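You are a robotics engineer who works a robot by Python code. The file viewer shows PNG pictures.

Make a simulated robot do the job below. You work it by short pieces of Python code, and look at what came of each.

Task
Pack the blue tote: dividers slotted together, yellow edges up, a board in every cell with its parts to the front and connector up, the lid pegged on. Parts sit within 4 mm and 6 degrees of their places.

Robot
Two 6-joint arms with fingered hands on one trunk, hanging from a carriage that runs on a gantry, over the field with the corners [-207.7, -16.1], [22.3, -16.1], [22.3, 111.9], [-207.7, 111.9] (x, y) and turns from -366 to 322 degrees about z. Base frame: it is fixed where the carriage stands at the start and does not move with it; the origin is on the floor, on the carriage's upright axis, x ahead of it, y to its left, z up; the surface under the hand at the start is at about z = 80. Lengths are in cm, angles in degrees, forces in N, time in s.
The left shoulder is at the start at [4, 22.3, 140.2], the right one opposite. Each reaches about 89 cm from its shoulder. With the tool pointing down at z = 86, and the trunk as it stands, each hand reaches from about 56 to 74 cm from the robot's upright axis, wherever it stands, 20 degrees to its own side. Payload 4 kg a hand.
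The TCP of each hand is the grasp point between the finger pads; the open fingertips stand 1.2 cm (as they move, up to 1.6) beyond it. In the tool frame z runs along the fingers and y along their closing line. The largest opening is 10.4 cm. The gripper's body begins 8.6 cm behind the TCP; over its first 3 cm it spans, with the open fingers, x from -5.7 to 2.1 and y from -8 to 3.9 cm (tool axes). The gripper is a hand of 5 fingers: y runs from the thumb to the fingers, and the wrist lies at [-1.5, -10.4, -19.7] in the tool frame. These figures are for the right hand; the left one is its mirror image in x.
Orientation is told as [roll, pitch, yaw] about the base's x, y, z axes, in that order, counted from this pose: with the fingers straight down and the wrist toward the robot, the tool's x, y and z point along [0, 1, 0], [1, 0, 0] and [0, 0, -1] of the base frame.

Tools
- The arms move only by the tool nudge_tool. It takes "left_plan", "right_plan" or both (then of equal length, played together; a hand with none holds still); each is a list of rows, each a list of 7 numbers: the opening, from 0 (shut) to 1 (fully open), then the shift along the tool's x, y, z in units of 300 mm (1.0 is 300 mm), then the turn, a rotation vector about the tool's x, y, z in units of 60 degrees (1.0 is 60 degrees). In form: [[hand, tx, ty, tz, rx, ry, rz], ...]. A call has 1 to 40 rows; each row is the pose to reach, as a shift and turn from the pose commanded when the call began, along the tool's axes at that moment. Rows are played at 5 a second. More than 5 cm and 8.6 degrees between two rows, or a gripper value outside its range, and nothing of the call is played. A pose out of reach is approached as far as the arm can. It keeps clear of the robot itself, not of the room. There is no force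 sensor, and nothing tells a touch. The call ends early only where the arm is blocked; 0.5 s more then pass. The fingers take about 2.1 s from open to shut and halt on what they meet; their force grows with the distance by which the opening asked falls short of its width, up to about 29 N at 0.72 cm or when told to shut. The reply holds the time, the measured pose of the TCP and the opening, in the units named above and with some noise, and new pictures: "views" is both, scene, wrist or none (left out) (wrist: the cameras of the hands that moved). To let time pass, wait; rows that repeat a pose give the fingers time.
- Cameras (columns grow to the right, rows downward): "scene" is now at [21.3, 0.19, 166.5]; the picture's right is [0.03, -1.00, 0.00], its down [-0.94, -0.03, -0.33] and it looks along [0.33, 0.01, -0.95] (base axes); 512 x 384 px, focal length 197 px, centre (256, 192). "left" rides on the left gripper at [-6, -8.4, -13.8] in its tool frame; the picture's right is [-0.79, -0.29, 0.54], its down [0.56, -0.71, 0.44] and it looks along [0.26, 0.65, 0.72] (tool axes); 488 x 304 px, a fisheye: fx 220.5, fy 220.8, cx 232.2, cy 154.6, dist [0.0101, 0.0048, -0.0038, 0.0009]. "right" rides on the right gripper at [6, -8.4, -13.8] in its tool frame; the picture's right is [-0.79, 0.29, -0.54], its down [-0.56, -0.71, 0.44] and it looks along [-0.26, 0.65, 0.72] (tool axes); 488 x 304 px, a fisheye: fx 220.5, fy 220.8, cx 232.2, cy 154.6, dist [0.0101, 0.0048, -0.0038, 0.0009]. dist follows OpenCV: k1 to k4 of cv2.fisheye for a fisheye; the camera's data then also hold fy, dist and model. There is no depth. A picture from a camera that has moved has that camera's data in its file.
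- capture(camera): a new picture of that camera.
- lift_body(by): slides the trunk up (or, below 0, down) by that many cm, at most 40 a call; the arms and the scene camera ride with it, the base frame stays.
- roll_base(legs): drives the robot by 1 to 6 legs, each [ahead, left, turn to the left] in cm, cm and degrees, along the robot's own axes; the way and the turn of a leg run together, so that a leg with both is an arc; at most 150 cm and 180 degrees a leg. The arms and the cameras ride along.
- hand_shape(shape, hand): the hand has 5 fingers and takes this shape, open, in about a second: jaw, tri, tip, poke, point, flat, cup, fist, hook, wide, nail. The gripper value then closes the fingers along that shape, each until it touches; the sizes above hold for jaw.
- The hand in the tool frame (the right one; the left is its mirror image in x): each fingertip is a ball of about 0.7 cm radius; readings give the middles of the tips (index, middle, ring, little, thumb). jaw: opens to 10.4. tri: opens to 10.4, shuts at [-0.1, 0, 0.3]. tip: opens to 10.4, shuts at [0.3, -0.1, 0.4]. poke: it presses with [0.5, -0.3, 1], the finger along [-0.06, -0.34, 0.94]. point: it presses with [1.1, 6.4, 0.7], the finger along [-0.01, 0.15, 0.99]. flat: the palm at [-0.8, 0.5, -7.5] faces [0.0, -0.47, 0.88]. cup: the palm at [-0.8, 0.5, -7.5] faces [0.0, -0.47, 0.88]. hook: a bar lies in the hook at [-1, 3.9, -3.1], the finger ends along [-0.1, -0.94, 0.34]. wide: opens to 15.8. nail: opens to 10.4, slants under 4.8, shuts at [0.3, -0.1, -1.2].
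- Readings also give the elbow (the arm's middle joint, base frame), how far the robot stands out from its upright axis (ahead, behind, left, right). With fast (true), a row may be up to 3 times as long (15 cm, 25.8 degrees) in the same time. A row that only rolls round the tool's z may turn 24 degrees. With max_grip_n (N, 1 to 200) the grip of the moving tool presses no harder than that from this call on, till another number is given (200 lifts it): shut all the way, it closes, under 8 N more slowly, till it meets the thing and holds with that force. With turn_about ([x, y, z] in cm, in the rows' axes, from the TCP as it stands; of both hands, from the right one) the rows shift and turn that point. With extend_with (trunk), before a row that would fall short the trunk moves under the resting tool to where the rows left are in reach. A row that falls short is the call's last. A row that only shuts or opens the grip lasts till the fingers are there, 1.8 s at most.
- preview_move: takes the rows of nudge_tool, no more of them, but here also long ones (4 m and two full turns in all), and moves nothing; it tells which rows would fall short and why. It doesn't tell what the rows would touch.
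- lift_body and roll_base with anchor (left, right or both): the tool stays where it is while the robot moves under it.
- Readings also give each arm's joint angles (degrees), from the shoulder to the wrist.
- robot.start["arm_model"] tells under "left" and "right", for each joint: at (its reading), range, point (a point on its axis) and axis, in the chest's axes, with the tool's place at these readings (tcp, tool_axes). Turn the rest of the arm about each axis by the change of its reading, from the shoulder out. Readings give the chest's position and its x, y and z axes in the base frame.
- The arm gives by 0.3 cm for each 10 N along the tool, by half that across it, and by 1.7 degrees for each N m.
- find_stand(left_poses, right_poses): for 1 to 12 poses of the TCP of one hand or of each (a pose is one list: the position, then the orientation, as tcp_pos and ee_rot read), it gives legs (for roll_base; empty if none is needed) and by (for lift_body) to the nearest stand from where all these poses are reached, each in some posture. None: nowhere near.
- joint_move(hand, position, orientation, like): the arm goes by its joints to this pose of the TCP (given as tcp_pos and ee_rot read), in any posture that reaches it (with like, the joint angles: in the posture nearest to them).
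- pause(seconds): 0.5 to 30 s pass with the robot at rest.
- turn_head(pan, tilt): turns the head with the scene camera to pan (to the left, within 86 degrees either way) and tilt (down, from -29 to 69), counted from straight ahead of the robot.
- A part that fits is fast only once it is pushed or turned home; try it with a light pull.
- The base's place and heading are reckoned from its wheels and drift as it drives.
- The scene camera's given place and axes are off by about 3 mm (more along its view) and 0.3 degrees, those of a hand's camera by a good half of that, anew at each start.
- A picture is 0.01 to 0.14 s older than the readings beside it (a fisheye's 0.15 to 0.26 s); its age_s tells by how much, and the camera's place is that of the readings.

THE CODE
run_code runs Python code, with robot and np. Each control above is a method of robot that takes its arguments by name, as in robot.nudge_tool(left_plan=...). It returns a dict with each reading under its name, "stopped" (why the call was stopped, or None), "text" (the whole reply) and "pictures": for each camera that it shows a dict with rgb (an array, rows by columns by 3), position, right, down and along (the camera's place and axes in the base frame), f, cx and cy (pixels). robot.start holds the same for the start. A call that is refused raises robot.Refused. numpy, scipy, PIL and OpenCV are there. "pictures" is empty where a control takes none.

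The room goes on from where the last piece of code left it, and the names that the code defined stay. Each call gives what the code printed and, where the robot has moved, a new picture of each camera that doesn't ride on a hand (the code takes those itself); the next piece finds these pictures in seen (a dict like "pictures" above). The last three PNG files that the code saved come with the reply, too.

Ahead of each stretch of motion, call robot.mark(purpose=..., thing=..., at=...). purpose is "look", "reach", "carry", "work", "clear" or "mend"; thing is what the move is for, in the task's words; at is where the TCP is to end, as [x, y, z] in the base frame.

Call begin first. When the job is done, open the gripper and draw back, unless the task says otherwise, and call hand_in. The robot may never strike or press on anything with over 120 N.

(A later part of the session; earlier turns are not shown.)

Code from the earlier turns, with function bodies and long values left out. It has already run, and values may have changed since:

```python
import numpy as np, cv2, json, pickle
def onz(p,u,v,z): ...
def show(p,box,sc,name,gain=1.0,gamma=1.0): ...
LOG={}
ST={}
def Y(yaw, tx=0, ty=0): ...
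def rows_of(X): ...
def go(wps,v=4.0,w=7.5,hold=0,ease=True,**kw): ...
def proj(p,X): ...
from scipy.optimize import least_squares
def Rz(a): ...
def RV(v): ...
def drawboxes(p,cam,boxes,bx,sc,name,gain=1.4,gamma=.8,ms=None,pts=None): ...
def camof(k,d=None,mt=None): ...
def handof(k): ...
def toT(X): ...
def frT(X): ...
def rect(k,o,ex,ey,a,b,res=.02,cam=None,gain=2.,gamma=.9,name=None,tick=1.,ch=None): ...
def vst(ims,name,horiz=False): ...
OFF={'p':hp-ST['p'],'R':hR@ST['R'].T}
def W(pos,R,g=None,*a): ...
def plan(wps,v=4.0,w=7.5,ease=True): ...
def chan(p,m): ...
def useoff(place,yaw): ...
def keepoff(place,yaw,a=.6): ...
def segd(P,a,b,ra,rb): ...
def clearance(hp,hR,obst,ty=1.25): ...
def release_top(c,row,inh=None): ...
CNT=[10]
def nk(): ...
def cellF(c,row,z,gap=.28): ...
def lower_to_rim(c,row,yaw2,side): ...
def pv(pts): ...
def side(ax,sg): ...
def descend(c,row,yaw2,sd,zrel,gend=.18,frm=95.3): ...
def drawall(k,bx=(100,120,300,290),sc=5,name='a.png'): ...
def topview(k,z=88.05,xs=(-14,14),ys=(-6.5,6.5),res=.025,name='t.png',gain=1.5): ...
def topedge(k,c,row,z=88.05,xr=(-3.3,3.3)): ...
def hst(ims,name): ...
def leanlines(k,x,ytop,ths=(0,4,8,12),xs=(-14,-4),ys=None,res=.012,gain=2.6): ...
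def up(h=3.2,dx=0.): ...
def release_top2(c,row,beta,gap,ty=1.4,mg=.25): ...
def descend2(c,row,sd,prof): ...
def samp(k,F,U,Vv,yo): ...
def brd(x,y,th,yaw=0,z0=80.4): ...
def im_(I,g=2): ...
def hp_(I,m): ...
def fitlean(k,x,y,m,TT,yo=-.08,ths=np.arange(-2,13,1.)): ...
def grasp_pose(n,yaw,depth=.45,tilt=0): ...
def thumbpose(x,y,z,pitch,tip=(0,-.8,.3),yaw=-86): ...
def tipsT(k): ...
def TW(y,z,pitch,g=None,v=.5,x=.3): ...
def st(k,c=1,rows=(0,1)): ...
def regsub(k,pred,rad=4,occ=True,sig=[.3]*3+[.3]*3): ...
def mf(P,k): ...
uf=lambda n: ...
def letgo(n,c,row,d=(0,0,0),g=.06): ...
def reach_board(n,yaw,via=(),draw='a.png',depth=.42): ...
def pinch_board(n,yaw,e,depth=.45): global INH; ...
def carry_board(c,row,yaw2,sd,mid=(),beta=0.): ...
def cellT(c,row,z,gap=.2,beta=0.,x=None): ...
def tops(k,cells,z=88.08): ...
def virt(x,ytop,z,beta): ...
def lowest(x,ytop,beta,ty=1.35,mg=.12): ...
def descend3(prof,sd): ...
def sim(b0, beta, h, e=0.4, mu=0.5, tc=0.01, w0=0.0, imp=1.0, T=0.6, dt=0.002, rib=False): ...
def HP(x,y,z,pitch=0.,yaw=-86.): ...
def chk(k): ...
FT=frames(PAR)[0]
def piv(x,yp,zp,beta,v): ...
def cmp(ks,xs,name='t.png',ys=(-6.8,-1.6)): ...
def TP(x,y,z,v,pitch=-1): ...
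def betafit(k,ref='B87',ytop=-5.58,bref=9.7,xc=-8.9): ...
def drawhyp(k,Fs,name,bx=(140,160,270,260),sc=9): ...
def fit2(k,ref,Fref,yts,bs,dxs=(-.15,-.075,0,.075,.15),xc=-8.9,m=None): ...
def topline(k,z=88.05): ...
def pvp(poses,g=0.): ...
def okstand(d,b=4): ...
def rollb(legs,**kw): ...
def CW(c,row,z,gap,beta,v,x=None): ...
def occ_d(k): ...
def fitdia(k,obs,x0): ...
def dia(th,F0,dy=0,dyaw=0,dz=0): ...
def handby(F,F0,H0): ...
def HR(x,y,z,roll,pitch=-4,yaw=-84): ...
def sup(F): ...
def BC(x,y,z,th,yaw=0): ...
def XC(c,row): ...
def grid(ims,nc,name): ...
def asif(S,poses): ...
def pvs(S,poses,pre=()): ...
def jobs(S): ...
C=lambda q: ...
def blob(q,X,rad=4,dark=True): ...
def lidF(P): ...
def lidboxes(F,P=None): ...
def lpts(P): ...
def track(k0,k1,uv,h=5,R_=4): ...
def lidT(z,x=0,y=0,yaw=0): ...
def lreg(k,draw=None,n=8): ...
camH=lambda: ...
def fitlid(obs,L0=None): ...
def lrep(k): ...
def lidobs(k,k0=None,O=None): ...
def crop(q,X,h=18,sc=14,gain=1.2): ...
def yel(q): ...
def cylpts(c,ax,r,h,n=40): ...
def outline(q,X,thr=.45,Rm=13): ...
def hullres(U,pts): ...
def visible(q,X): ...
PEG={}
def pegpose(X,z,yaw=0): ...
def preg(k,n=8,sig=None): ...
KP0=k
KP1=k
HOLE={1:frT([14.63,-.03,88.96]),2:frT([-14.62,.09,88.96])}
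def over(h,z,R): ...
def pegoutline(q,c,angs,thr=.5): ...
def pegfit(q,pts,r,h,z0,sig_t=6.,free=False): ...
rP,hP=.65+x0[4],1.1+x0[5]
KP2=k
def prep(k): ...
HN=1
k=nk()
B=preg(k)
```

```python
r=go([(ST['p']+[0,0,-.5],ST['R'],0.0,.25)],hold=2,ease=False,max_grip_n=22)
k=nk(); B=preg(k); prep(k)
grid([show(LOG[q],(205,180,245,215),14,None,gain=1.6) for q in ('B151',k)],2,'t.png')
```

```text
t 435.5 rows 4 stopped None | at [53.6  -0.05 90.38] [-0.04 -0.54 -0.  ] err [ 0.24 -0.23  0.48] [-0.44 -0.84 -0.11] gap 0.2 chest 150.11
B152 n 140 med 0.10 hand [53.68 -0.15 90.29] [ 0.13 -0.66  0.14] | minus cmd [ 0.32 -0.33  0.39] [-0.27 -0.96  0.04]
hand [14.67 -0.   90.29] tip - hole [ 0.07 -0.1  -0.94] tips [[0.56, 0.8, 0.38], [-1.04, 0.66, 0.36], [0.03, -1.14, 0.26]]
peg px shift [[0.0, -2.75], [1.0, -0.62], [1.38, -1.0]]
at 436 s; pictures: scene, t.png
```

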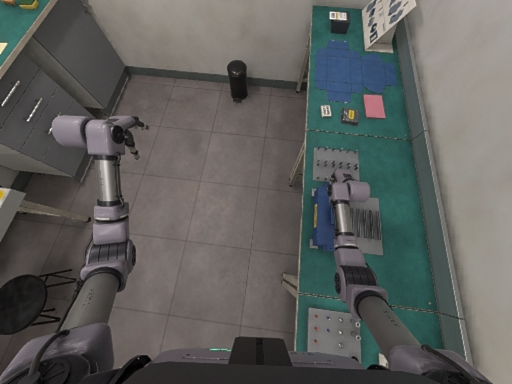

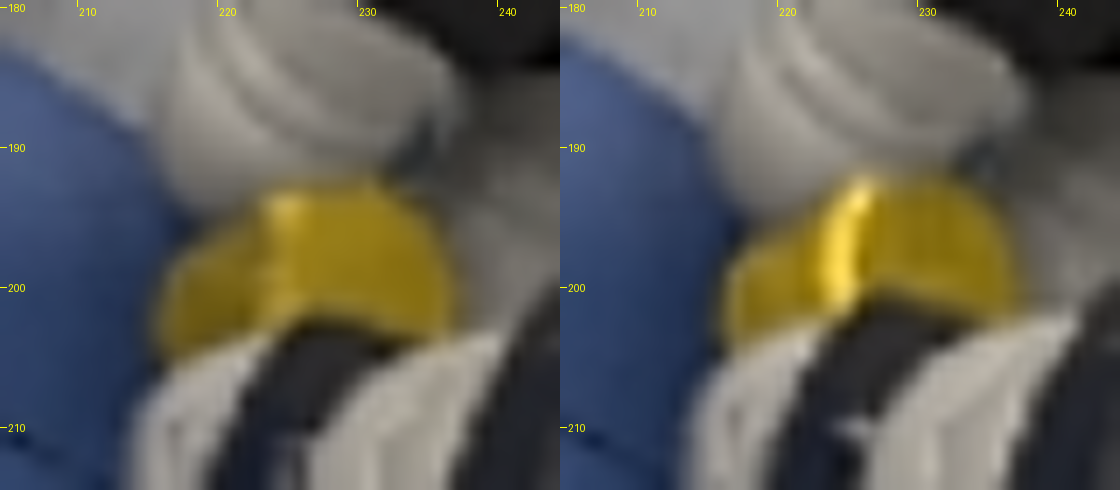

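```python
def pegz(q,h,c1=(229,199),c2=(221,201),full=False):
    o=np.vstack([pegoutline(q,c1,range(-15,125,8)),pegoutline(q,c2,range(90,195,8))]) if not full else pegoutline(q,c1,range(0,360,8)); cam=camof(q)
    def geo(v): return cylpts(np.array([h[0]+v[1],h[1]+v[2],v[0]]),[0,0,1.],rP,hP)
    def res(v): return np.r_[hullres(proj(cam,geo(v)),o)/.3,v[1:]/.02]
    s=least_squares(res,[90.5,0,0],loss='soft_l1'); print(q,'hand z %.2f'%handof(q)[0][2],'peg top',s.x,'rms',np.sqrt(np.mean(s.fun**2)).round(2)); return s.x
for q in('B148','B149','B150','B151','B152'): pegz(q,HOLE[1])
pegz(KP1,PEG['p1']); pegz(KP0,PEG['p1'],(231,201),(223,202))
B=preg(nk()); k='B%d'%CNT[0]
drawboxes(LOG[k],camof(k),B,(100,120,330,300),6,'a.png',gain=1.6,pts=[HOLE[HN]])
```

```text
B148 hand z 91.23 peg top [91.14 -0.01 -0.16] rms 1.69
B149 hand z 90.76 peg top [90.88 -0.01 -0.07] rms 1.18
B150 hand z 90.50 peg top [90.69 -0.01 -0.11] rms 1.29
B151 hand z 90.50 peg top [90.53 -0.01 -0.13] rms 1.44
B152 hand z 90.29 peg top [90.48 -0.01 -0.13] rms 1.46
B146 hand z 83.08 peg top [83.18 -0.03 -0.07] rms 0.83
B145 hand z 83.12 peg top [83.02 -0.01 -0.08] rms 0.86
B153 n 140 med 0.10 hand [53.68 -0.15 90.29] [ 0.12 -0.67  0.15] | minus cmd [ 0.32 -0.33  0.39] [-0.28 -0.97  0.05]
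at 436 s; pictures: a.png
```

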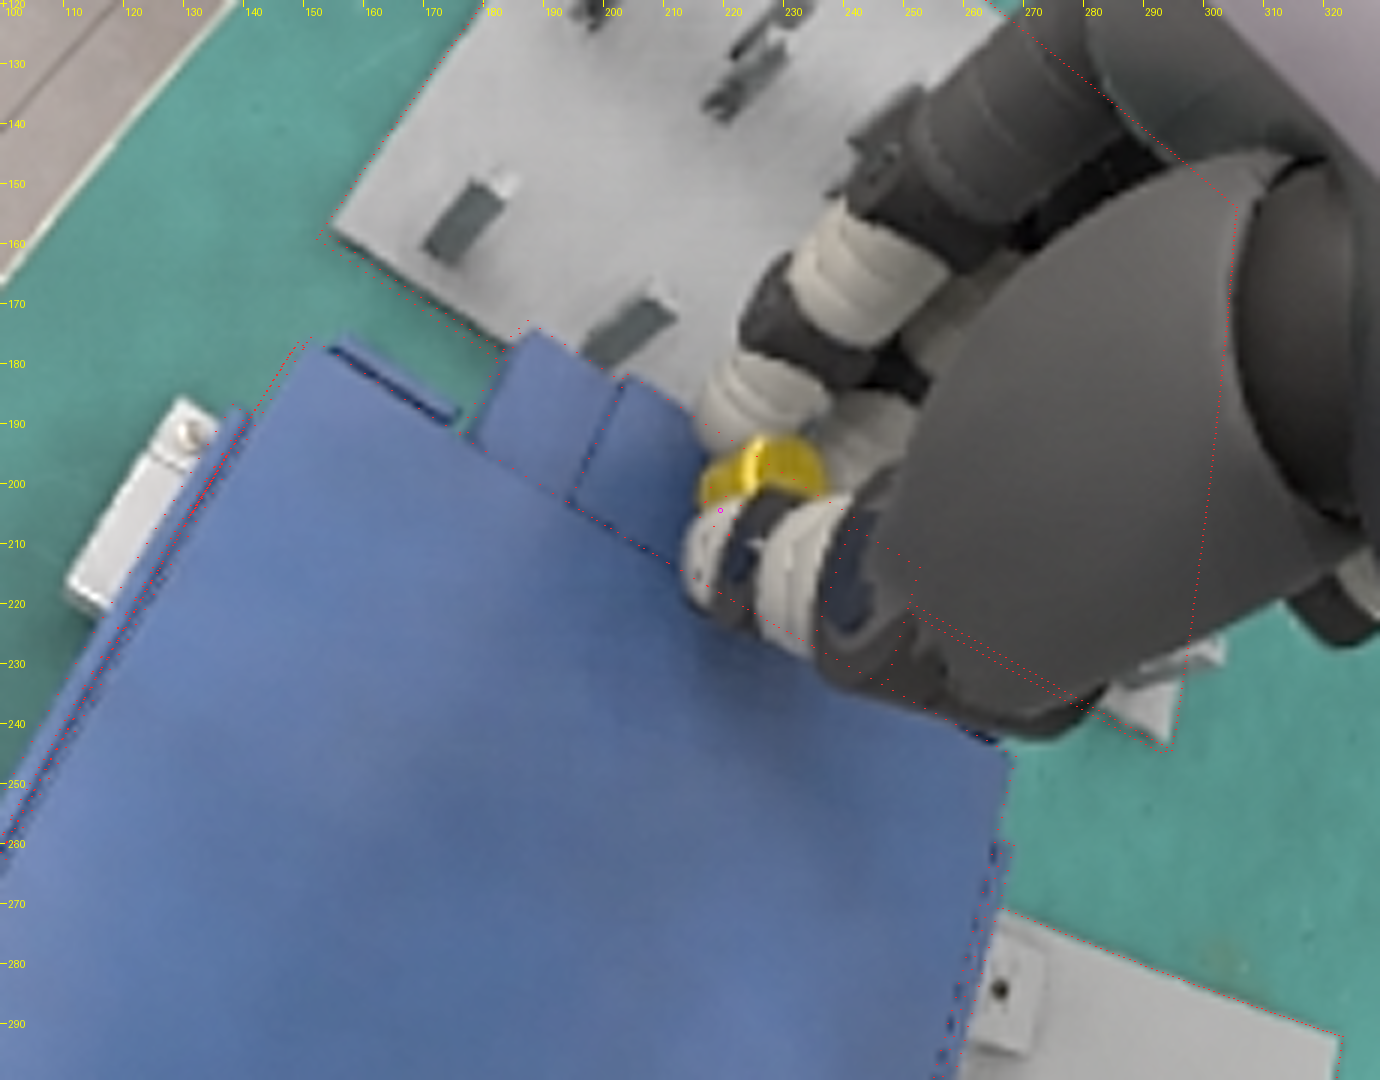

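```python
r=go([(ST['p']+[.15,.02,.5],ST['R'],None,.5)],hold=0,ease=False)
r=go([(ST['p'],ST['R'],.22)],hold=0)
r=go([(ST['p']+[0,0,1.6],ST['R'],None,1.)],hold=2,ease=False)
k=nk(); B=preg(k); print(toT(handof(k)[0]))
drawboxes(LOG[k],camof(k),{},(185,175,255,235),16,'a.png',gain=1.6,pts=np.vstack([HOLE[HN],cylpts(HOLE[1]+[0,0,1.15],[0,0,1],rP,1.15,n=16)]))
```

```text
t 436.0 rows 1 stopped None | at [53.58 -0.06 90.47] [-0.12 -0.34  0.05] err [ 0.07 -0.26  0.07] [-0.52 -0.64 -0.05] gap 0.2 chest 150.08
t 437.4 rows 1 stopped None | at [53.44  0.01 90.16] [-0.08 -0.16  0.04] err [-0.07 -0.19 -0.24] [-0.48 -0.46 -0.06] gap 2.29 chest 150.1
t 438.3 rows 4 stopped None | at [53.44  0.02 92.09] [-0.03 -0.17  0.12] err [-0.07 -0.18  0.09] [-0.43 -0.47  0.02] gap 2.27 chest 150.1
B154 n 134 med 0.08 hand [53.55 -0.13 91.92] [ 0.08 -0.3   0.11] | minus cmd [ 0.04 -0.32 -0.08] [-0.32 -0.6   0.01]
[14.54  0.03 91.92]
at 438 s; pictures: scene, a.png
```

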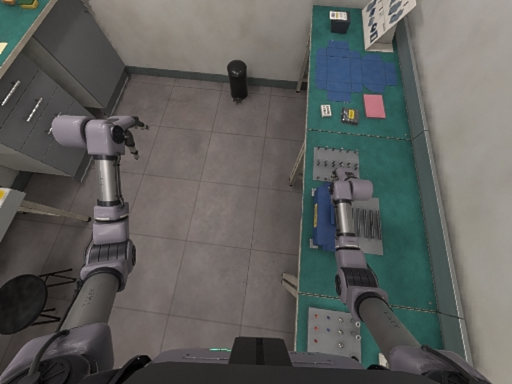

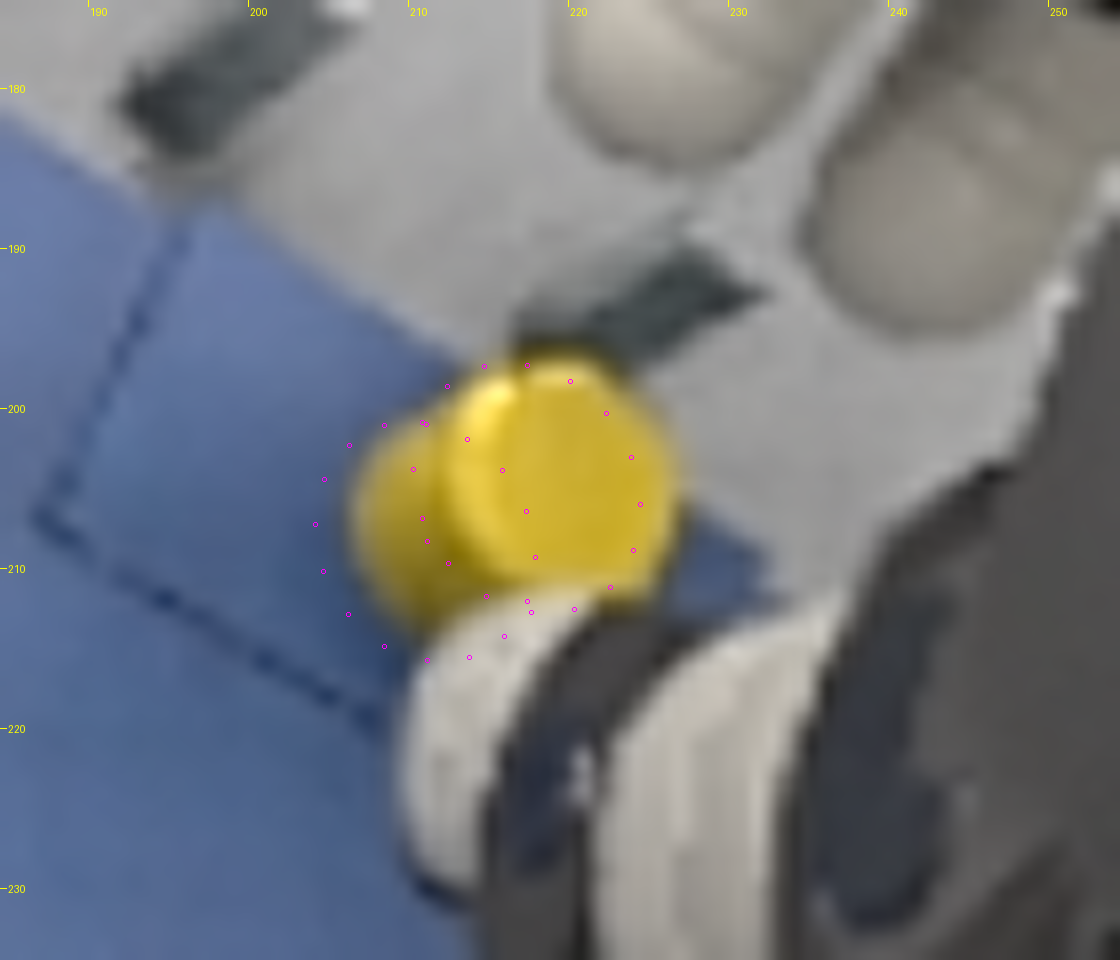

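```python
KQ=k; pegz(k,HOLE[1],(219,204),(212,206))
robot.mark(purpose='work',thing='peg',at=list(map(float,ST['p']+[0,0,-.8])))
r=go([(ST['p'],ST['R'],0.0)],hold=0,max_grip_n=20)
p0=ST['p'].copy()
r=go([(p0+[0,0,-.45],ST['R'],None,.3),(p0+[-.1,0,-1.6],ST['R'],None,.3)],hold=2,ease=False)
k=nk(); B=preg(k); print(toT(handof(k)[0]),LOG[k]['tips'][[0,1,4]])
drawboxes(LOG[k],camof(k),{},(185,175,255,235),16,'a.png',gain=1.6,pts=np.vstack([HOLE[HN],cylpts(HOLE[1]+[0,0,1.15],[0,0,1],rP,1.15,n=16)]))
```

```text
B154 hand z 91.92 peg top [90.41 -0.   -0.12] rms 1.95
t 439.6 rows 1 stopped None | at [53.45  0.02 92.08] [-0.04 -0.16  0.13] err [-0.06 -0.18  0.08] [-0.44 -0.47  0.03] gap 0.0 chest 150.1
t 441.7 rows 8 stopped None | at [53.78  0.1  90.9 ] [-0.2  -0.41  0.09] err [ 0.37 -0.09  0.5 ] [-0.6  -0.71 -0.01] gap 0.0 chest 150.11
B155 n 134 med 0.10 hand [53.83 -0.08 90.92] [-0.04 -0.49  0.17] | minus cmd [ 0.42 -0.27  0.52] [-0.44 -0.79  0.06]
[14.82  0.08 90.92] [[ 0.56  0.19  0.41]
 [-0.94 -0.01  0.25]
 [-0.05 -0.68  0.32]]
at 442 s; pictures: scene, a.png
```

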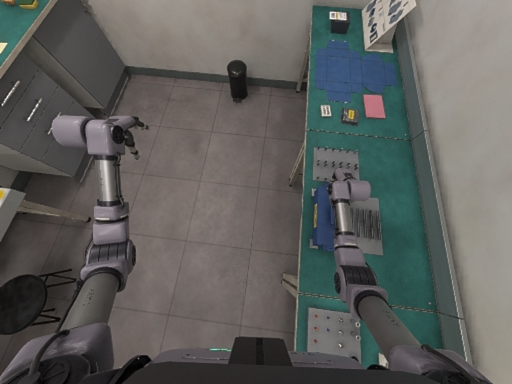

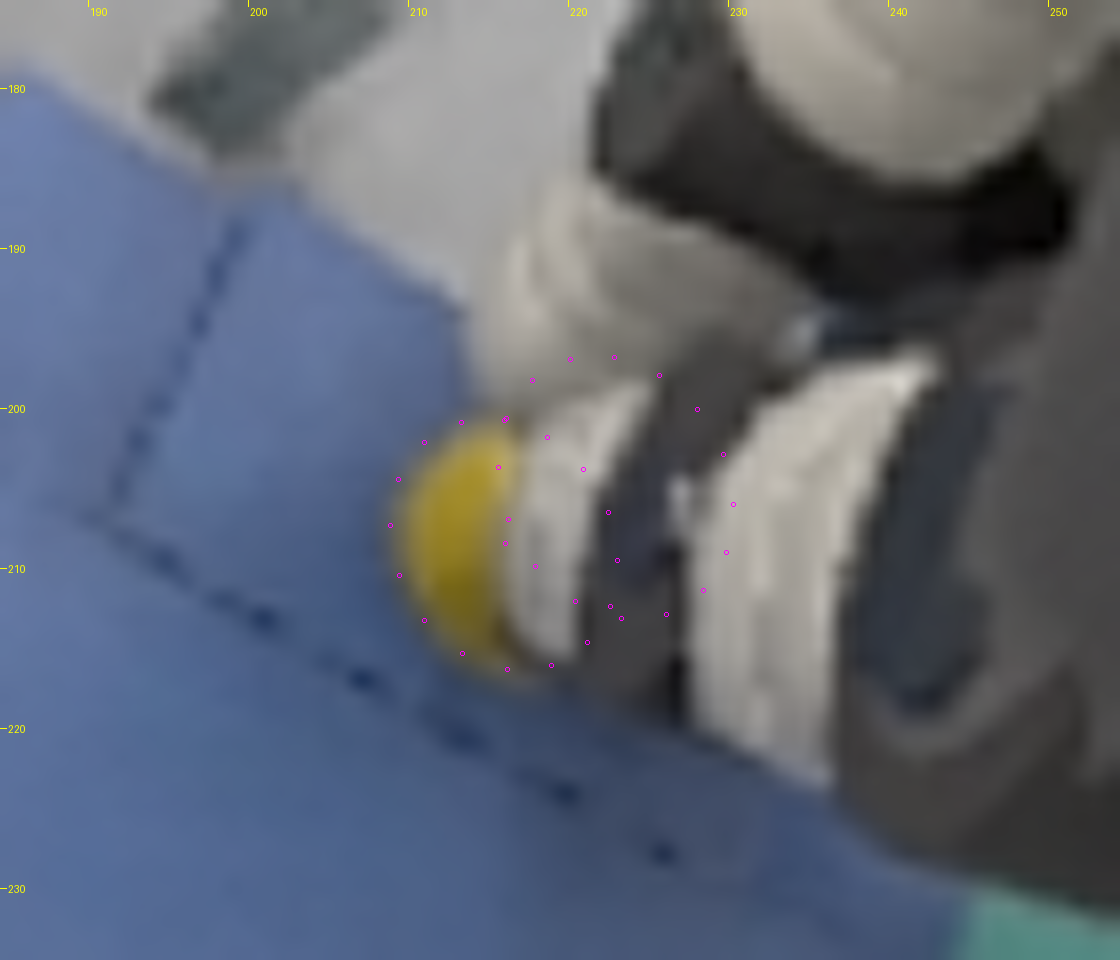

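```python
p0=ST['p'].copy(); R_=ST['R'].copy()
OFF['p']=np.array([0,-.15,-.1]); OFF['R']=RV([-.4,-.35,-.1])
gp,gR=pegpose(PEG['p2'],83.05)
robot.mark(purpose='reach',thing='peg',at=list(map(float,gp)))
wps=[(p0+[.05,0,1.5],R_,None,1.),(p0+[-1,-.7,3.4],R_,None,2),(np.array([42,-7,94.]),Y(0),.22,4),W(gp+[2.5,0,8.5],gR,None,3.5),W(gp+[0,0,4],gR,None,2.5),W(gp+[0,0,1.7],gR,None,1.3)]
rr=robot.preview_move(right_plan=rows_of(plan(wps+[W(gp,gR)]))); print(rr['text'][:100]); assert rr['text'].startswith('every')
r=go(wps,hold=2); assert not r['stopped']
k=nk(); B=preg(k); hp,hR=handof(k); print('peg top in hand',hR.T@(PEG['p2'][:3]-hp))
drawboxes(LOG[k],camof(k),B,(0,0,380,304),3,'a.png',gain=1.4,pts=cylpts(PEG['p2'][:3],[0,0,1],.67,1.06,n=12))
drawboxes(LOG[k],camof(k),{},(185,175,255,235),12,'b.png',gain=1.6,pts=cylpts(PEG['p2'][:3],[0,0,1],rP,1.1,n=16))
```

```text
every row is in reach
right fingertips at the last pose, as now bent (base frame): [[27.4, -12.0, 82
t 445.3 rows 17 stopped None | at [ 27.15 -12.66  84.48] [0.15 0.23 0.04] err [ 0.03 -0.23 -0.37] [-0.25 -0.12 -0.06] gap 2.06 chest 150.1
B156 n 104 med 0.09 hand [ 27.19 -12.8   84.6 ] [ 0.02  0.14 -0.02] | minus cmd [ 0.07 -0.37 -0.25] [-0.38 -0.21 -0.12]
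peg top in hand [0.05 0.04 1.5 ]
at 445 s; pictures: scene, a.png, b.png
```

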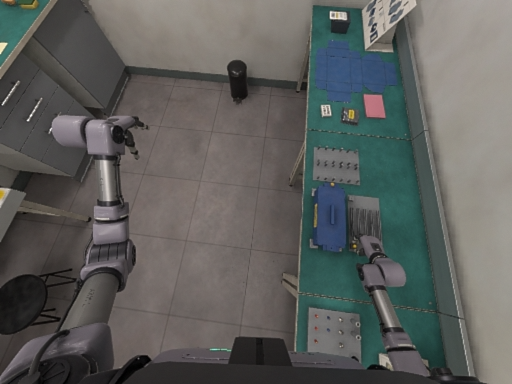

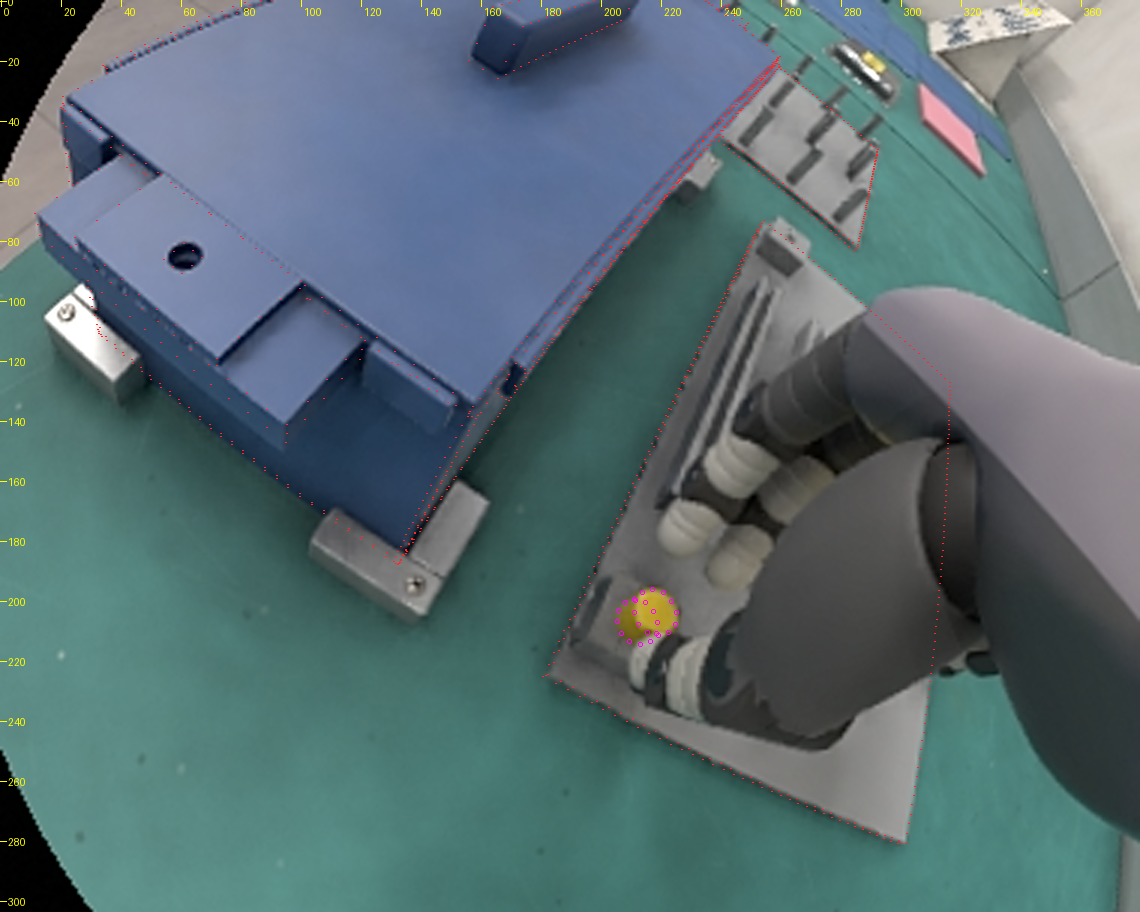

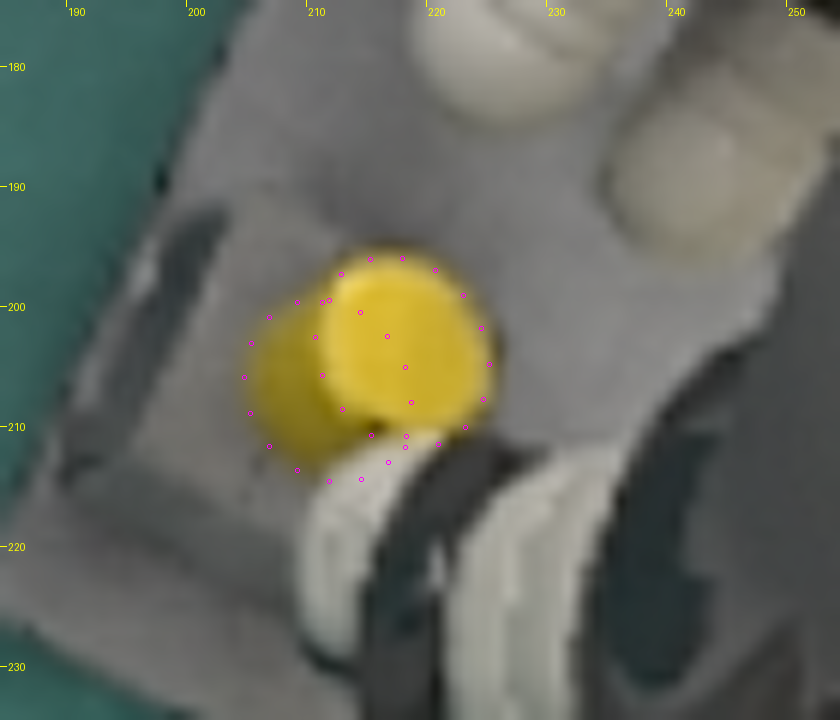

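```python
KH2=k
vst([rect(k,frT([0,0,z]),FT[1][:,0],FT[1][:,1],(-16.2,-13),(-4,4),res=.008,gain=2.6,tick=.5)[0].rotate(90,expand=True) for z in(88.68,88.96)],'t.png')
r=go([(ST['p']+[.02,.14,-1.55],ST['R'],None,.8)],hold=2)
k=nk(); B=preg(k); hp,hR=handof(k); print('peg top in hand',hR.T@(PEG['p2'][:3]-hp))
o0=pegoutline(k,(226,201),range(-20,230,8)); x0,G0=pegfit(k,o0,.65,1.1,float((hR.T@(PEG['p2'][:3]-hp))[2]),free=True)
```

```text
t 446.4 rows 5 stopped None | at [ 27.21 -12.48  83.16] [0.09 0.18 0.12] err [ 0.07 -0.19 -0.14] [-0.31 -0.17  0.02] gap 2.06 chest 150.1
B157 n 86 med 0.08 hand [ 27.22 -12.6   83.1 ] [-0.03  0.17  0.02] | minus cmd [ 0.08 -0.31 -0.2 ] [-0.43 -0.18 -0.08]
peg top in hand [-0.15 -0.    0.01]
B157 [-0.16  0.04  0.01 -0.02  0.05  0.  ] +- [0.01 0.02 0.1  0.1  0.01 0.05] rms 0.84 grip [-0.16  0.04  0.41] tip [-0.16  0.03  2.31]
at 446 s; pictures: scene, t.png
```

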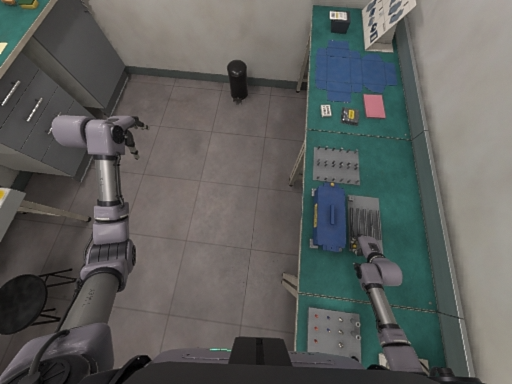

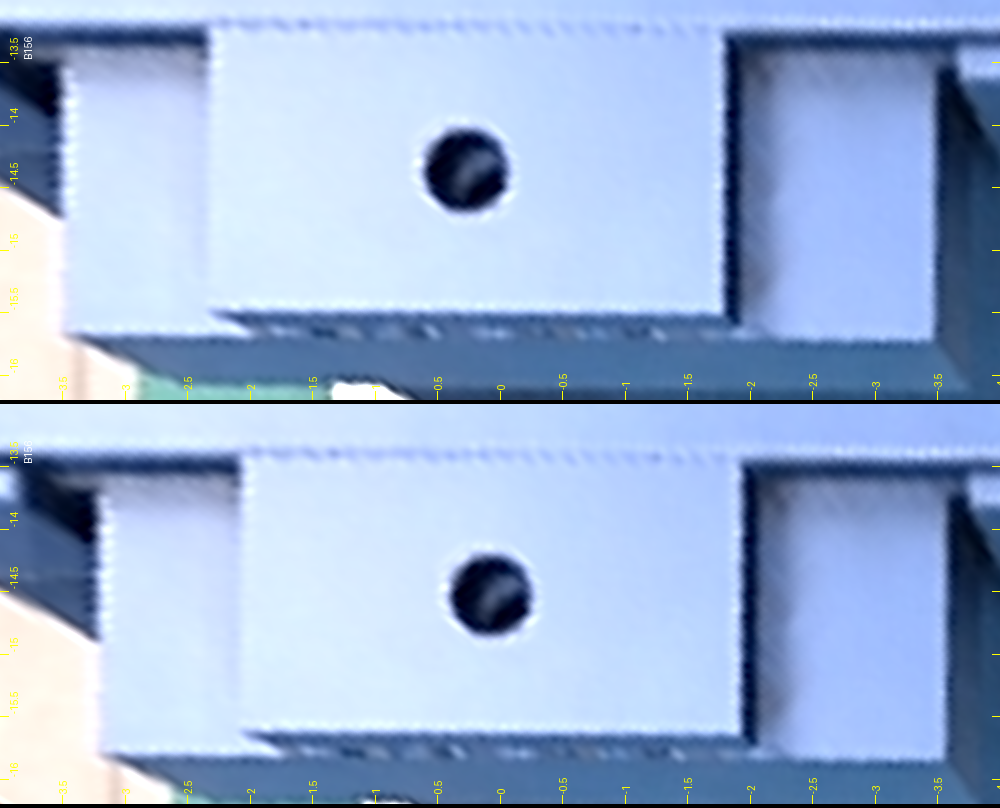

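```python
r=go([(ST['p'],ST['R'],0.0)],hold=2,max_grip_n=16)
k=nk(); B=preg(k); KP1=k; print(LOG[k]['tips'][[0,1,4]])
o=np.vstack([pegoutline(k,(228,199),range(-15,125,8)),pegoutline(k,(220,201),range(90,195,8))]); pegfit(k,o,rP,hP,0.)
HOLE[2]=frT([-14.58,.03,88.96]); HN=2; LIDT=(frT([.07,.03,88.92]),FT[1]@Rz(-.2)); PIN=np.array([-.14,0,0.])
p0=ST['p'].copy(); R_=ST['R'].copy(); OFF['p']=np.array([.03,-.25,-.15]); OFF['R']=RV([-.4,-.25,-.08])
tp=over(HOLE[2],92.4,Y(0))
robot.mark(purpose='carry',thing='peg',at=list(map(float,tp-[0,0,2.3])))
wps=[(p0+[0,0,1.],R_,None,.6),(p0+[0,0,2.4],R_,None,1.2),(p0+[-.6,1.2,9.],R_,None,3),W(tp+[0,-3.5,1.6],Y(0),None,3),W(tp+[0,0,.6],Y(0),None,1.6),W(tp,Y(0),None,.8)]
rr=robot.preview_move(right_plan=rows_of(plan(wps+[W(tp-[0,0,2.6],Y(0))]))); print(rr['text'][:100]); assert rr['text'].startswith('every')
r=go(wps,hold=2); assert not r['stopped']
k=nk(); B=preg(k); KP2=k; prep(k); hp,hR=handof(k)
o=np.vstack([pegoutline(k,(228,199),range(-15,125,8)),pegoutline(k,(220,201),range(90,195,8))]); pegfit(k,o,rP,hP,0.)
b=blob(k,HOLE[2],rad=4); print('lid hole seen at',toT(onz(camof(k),*b,88.96)))
drawboxes(LOG[k],camof(k),B,(150,150,270,270),8,'a.png',gain=1.6,pts=[HOLE[2]])
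grid([show(LOG[q],(205,180,245,215),14,None,gain=1.6) for q in (KP1,KP2)],2,'t.png')
```

```text
t 447.9 rows 3 stopped None | at [ 27.17 -12.46  83.16] [0.1  0.21 0.11] err [ 0.03 -0.17 -0.14] [-0.3  -0.14  0.01] gap 0.5 chest 150.1
B158 n 86 med 0.07 hand [ 27.21 -12.57  83.11] [-0.04  0.18 -0.01] | minus cmd [ 0.06 -0.28 -0.19] [-0.44 -0.17 -0.11]
[[ 0.63  0.98  0.38]
 [-1.05  0.86  0.39]
 [ 0.05 -0.99  0.28]]
B158 [-0.34  0.15 -3.42  9.97] +- [0.05 0.04 4.36 4.76] rms 1.74 grip [-0.27  0.17  0.39] tip [0.05 0.29 2.26]
every row is in reach
right fingertips at the last pose, as now bent (base frame): [[25.3, 0.8, 89.3
t 450.9 rows 14 stopped None | at [24.48  0.09 92.19] [0.06 0.2  0.04] err [ 0.08 -0.19 -0.36] [-0.34 -0.05 -0.04] gap 0.5 chest 150.1
B159 n 106 med 0.08 hand [24.42  0.01 92.15] [0.05 0.16 0.09] | minus cmd [ 0.02 -0.27 -0.4 ] [-0.35 -0.09  0.01]
hand [-14.59   0.15  92.15] tip - hole [-0.01 -0.02  0.89] tips [[0.63, 0.98, 0.38], [-1.05, 0.86, 0.39], [0.05, -0.99, 0.28]]
peg px shift [[0.0, -0.12], [0.0, 0.0], [0.0, 0.0]]
B159 [-0.32  0.15 -3.69  1.71] +- [0.03 0.03 4.32 2.26] rms 1.6 grip [-0.31  0.18  0.4 ] tip [-0.25  0.3   2.29]
lid hole seen at [-14.62   0.04  88.96]
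at 451 s; pictures: scene, a.png, t.png
```

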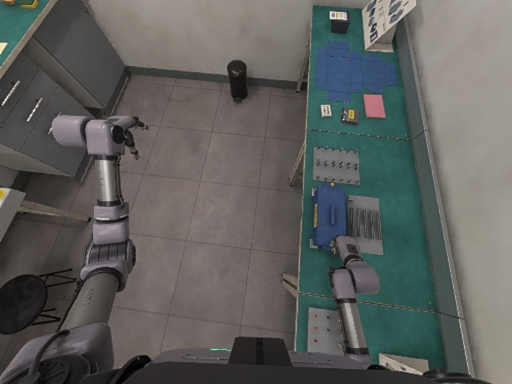

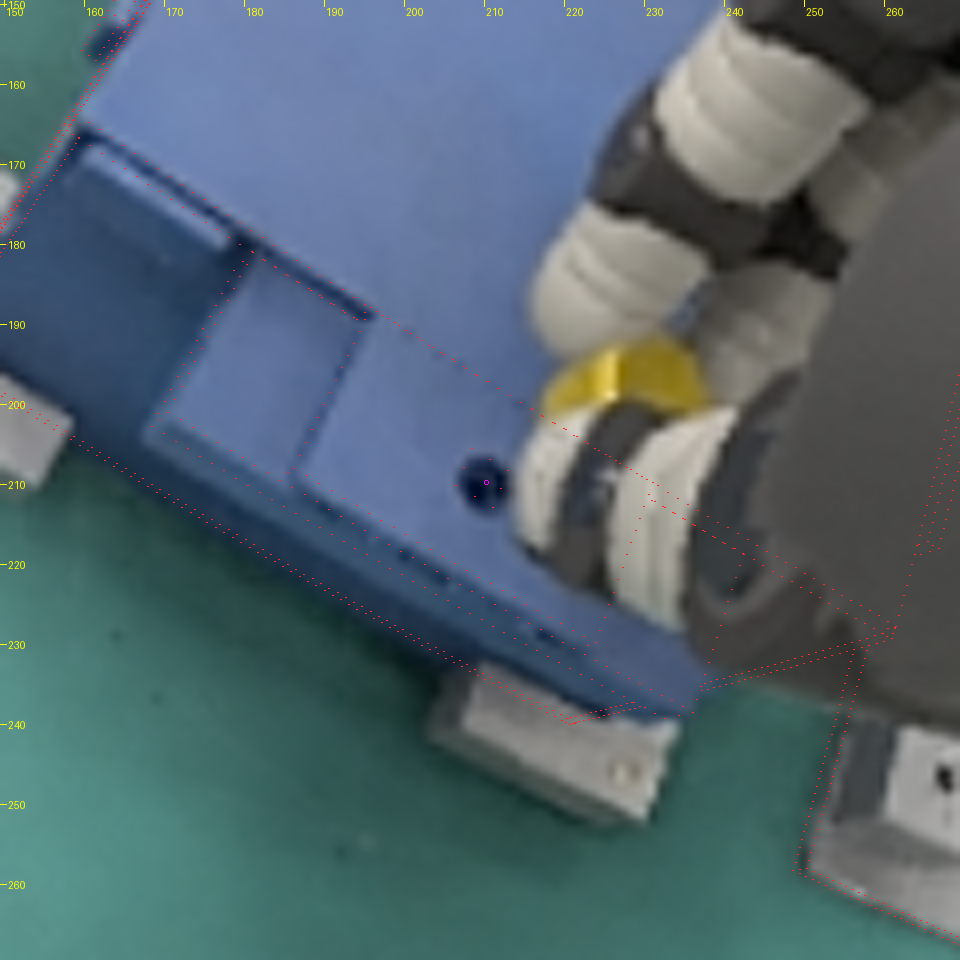

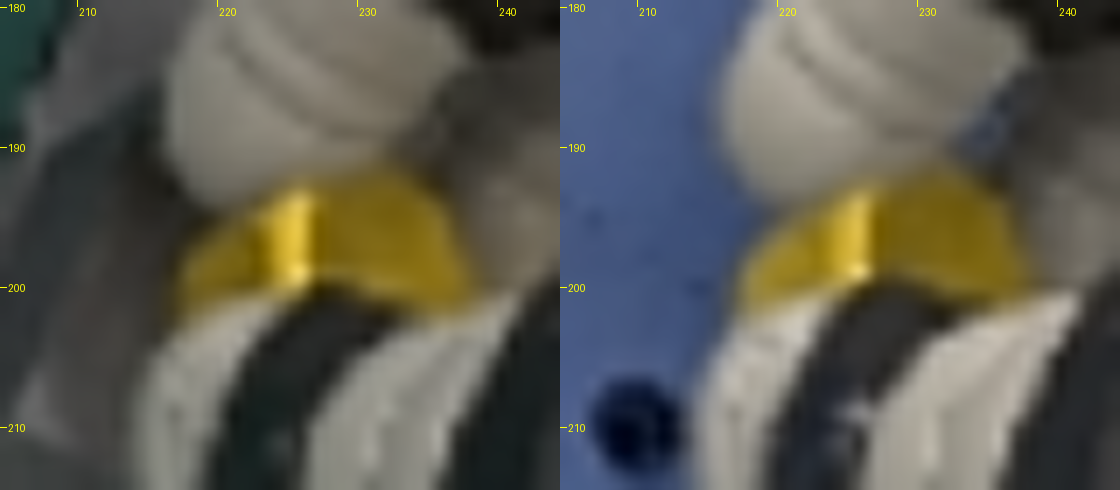

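```python
PIN=np.array([-.19,.08,0.]); HOLE[2]=frT([-14.65,.02,88.96])
r=go([(ST['p']+[-.17,.07,-.3],ST['R'],None,.35),(ST['p']+[-.17,.07,-.85],ST['R'],None,.35)],hold=2,ease=False)
k=nk(); B=preg(k); prep(k)
drawboxes(LOG[k],camof(k),B,(170,160,270,260),10,'a.png',gain=1.6,pts=[HOLE[HN]])
```

```text
t 452.0 rows 5 stopped None | at [24.26  0.42 91.31] [0.01 0.27 0.12] err [ 0.03  0.07 -0.39] [-0.39  0.02  0.05] gap 0.5 chest 150.1
B160 n 102 med 0.07 hand [24.14  0.21 91.3 ] [0.06 0.14 0.09] | minus cmd [-0.09 -0.14 -0.4 ] [-0.34 -0.11  0.01]
hand [-14.87   0.35  91.3 ] tip - hole [-0.15  0.14  0.04] tips [[0.63, 0.98, 0.38], [-1.05, 0.86, 0.39], [0.05, -0.99, 0.28]]
peg px shift [[0.0, -0.12], [0.0, 0.0], [0.0, 0.0]]
at 452 s; pictures: scene, a.png
```

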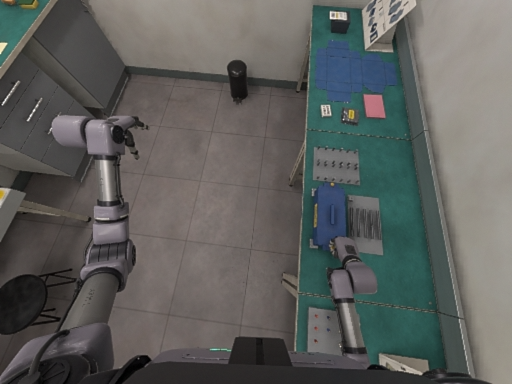

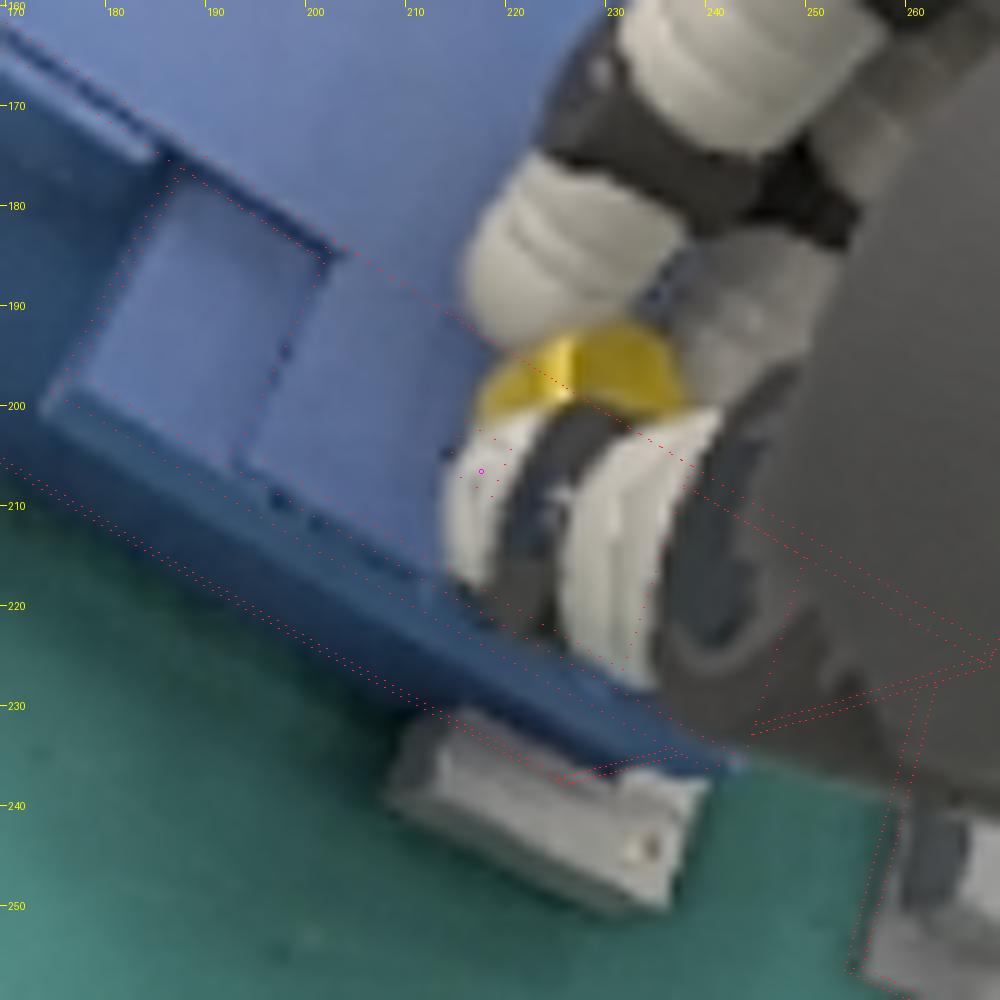

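```python
r=go([(ST['p']+[.13,-.13,-.03],ST['R'],None,.2)],hold=2,ease=False)
k=nk(); B=preg(k); prep(k)
drawboxes(LOG[k],camof(k),B,(170,160,270,260),8,'a.png',gain=1.6,pts=[HOLE[HN]])
```

```text
t 452.7 rows 3 stopped None | at [24.4   0.28 91.21] [ 0.11  0.19 -0.05] err [ 0.04  0.06 -0.46] [-0.29 -0.06 -0.13] gap 0.5 chest 150.1
B161 n 103 med 0.08 hand [24.27  0.11 91.25] [0.01 0.1  0.08] | minus cmd [-0.09 -0.12 -0.42] [-0.39 -0.15 -0.  ]
hand [-14.74   0.24  91.25] tip - hole [-0.01  0.03 -0.01] tips [[0.63, 0.98, 0.38], [-1.05, 0.86, 0.39], [0.05, -0.99, 0.28]]
peg px shift [[0.0, -0.12], [0.0, 0.0], [0.0, 0.0]]
at 453 s; pictures: scene, a.png
```

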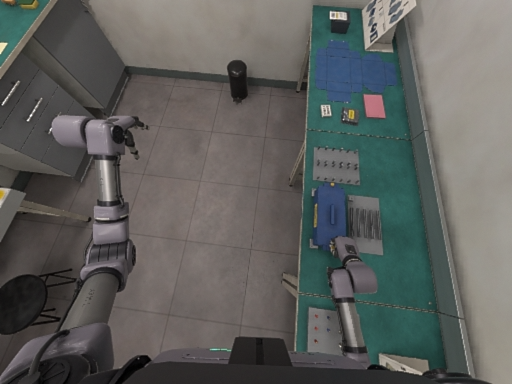

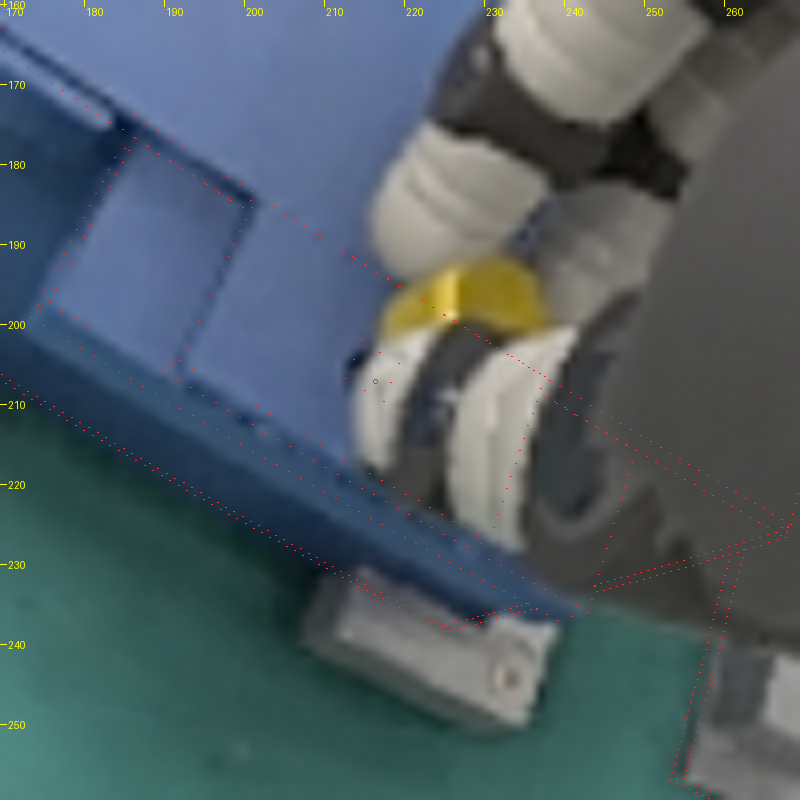

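```python
robot.mark(purpose='work',thing='peg',at=list(map(float,ST['p']+[0,0,-1.3])))
r=go([(ST['p']+[0,-.03,-.9],ST['R'],None,.25)],hold=2,ease=False)
k=nk(); B=preg(k); prep(k)
grid([show(LOG[q],(205,180,245,215),14,None,gain=1.6) for q in (KP2,k)],2,'t.png')
```

```text
t 454.0 rows 6 stopped None | at [24.34  0.22 90.7 ] [ 0.18 -0.02  0.  ] err [-0.02  0.03 -0.07] [-0.22 -0.27 -0.08] gap 0.48 chest 150.11
B162 n 101 med 0.10 hand [24.3   0.01 90.62] [ 0.08 -0.08  0.08] | minus cmd [-0.06 -0.18 -0.15] [-0.32 -0.33  0.  ]
hand [-14.71   0.15  90.62] tip - hole [ 0.02 -0.06 -0.64] tips [[0.63, 0.98, 0.38], [-1.05, 0.86, 0.39], [0.05, -0.99, 0.28]]
peg px shift [[0.0, 0.12], [0.25, 0.0], [0.25, 0.12]]
at 454 s; pictures: scene, t.png
```

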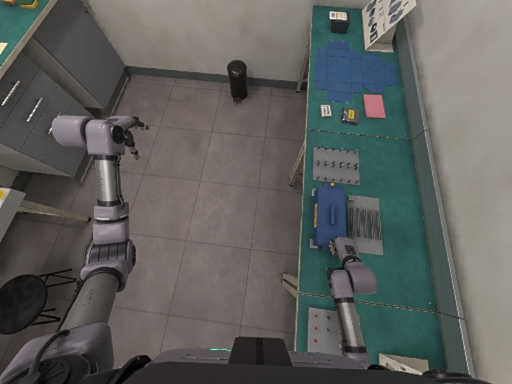

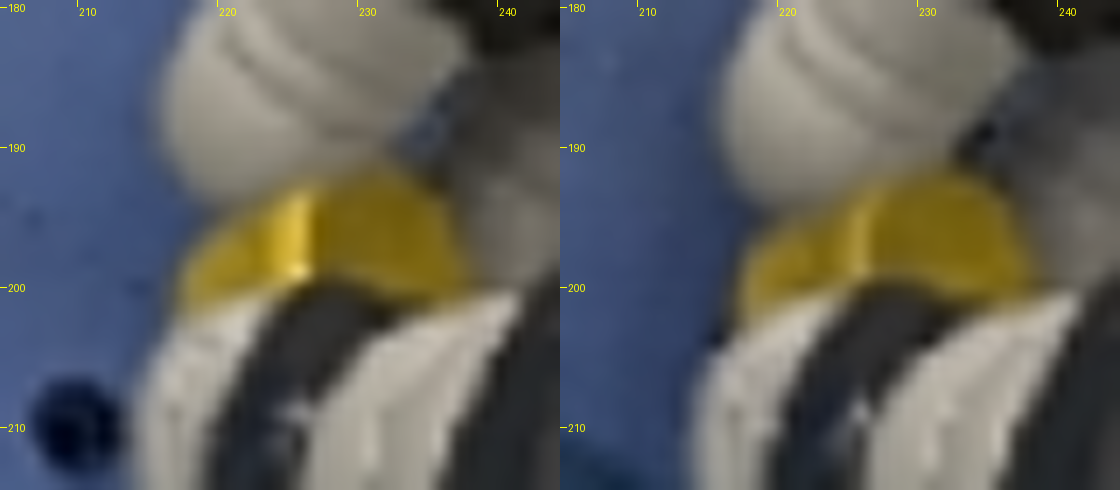

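```python
r=go([(ST['p']+[-.06,.05,-.7],ST['R'],0.0,.25)],hold=2,ease=False,max_grip_n=22)
k=nk(); B=preg(k); prep(k)
grid([show(LOG[q],(205,180,245,215),14,None,gain=1.6) for q in (KP2,k)],2,'t.png')
```

```text
t 455.1 rows 5 stopped None | at [24.24  0.19 90.16] [ 0.2  -0.17  0.06] err [-0.06 -0.05  0.09] [-0.2  -0.42 -0.02] gap 0.41 chest 150.1
B163 n 99 med 0.09 hand [24.26  0.02 90.13] [ 0.08 -0.24  0.1 ] | minus cmd [-0.04 -0.22  0.06] [-0.32 -0.49  0.02]
hand [-14.75   0.16  90.13] tip - hole [-0.01 -0.04 -1.13] tips [[0.65, 0.79, 0.36], [-1.05, 0.86, 0.39], [-0.01, -1.01, 0.28]]
peg px shift [[0.0, -0.62], [0.12, -0.62], [-0.12, -0.38]]
at 455 s; pictures: scene, t.png
```

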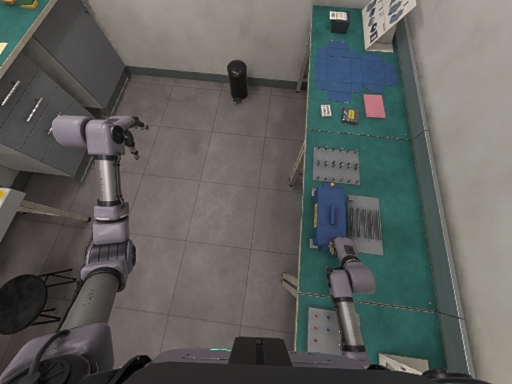

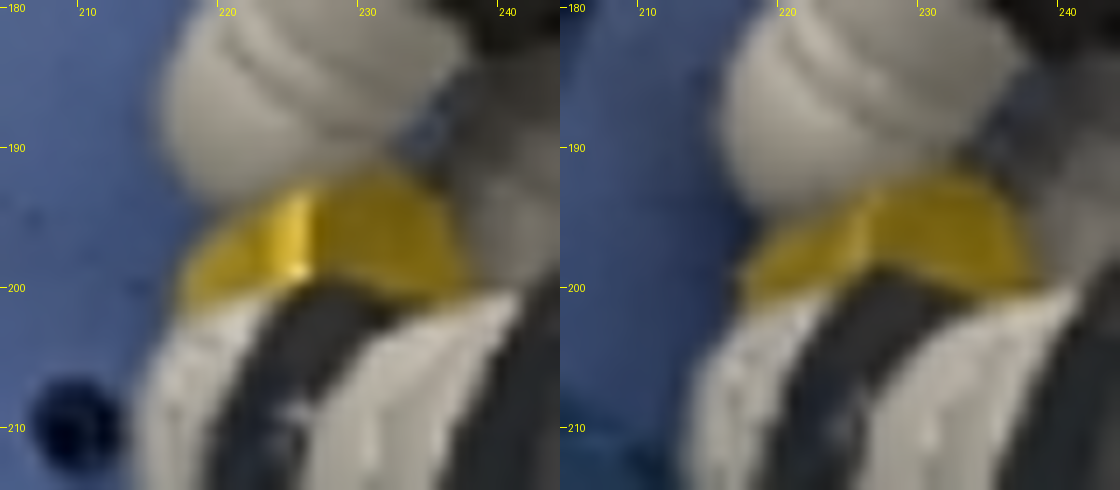

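```python
r=go([(ST['p']+[.03,0,.55],ST['R'],None,.6)],hold=0,ease=False)
r=go([(ST['p'],ST['R'],.22)],hold=0)
r=go([(ST['p']+[.08,0,1.45],ST['R'],None,1.)],hold=2,ease=False)
k=nk(); B=preg(k); print(toT(handof(k)[0])); pegz(k,HOLE[2],(220,205),(212,207))
drawboxes(LOG[k],camof(k),{},(185,175,255,235),16,'a.png',gain=1.6,pts=np.vstack([HOLE[HN],cylpts(HOLE[2]+[0,0,1.15],[0,0,1],rP,1.15,n=16)]))
```

```text
t 455.7 rows 1 stopped None | at [24.24  0.26 90.19] [0.18 0.16 0.09] err [-0.09  0.01 -0.43] [-0.22 -0.09  0.01] gap 0.34 chest 150.08
t 457.3 rows 1 stopped None | at [24.24  0.2  90.41] [ 0.15  0.12 -0.01] err [-0.09 -0.05 -0.21] [-0.25 -0.13 -0.09] gap 2.4 chest 150.1
t 458.2 rows 4 stopped None | at [24.37  0.07 91.64] [0.12 0.04 0.05] err [-0.04 -0.17 -0.43] [-0.28 -0.21 -0.03] gap 2.4 chest 150.1
B164 n 103 med 0.09 hand [24.36  0.05 91.66] [ 0.08 -0.13  0.06] | minus cmd [-0.05 -0.2  -0.41] [-0.32 -0.38 -0.02]
[-14.65   0.18  91.66]
B164 hand z 91.66 peg top [90.09 -0.01 -0.17] rms 1.48
at 458 s; pictures: scene, a.png
```

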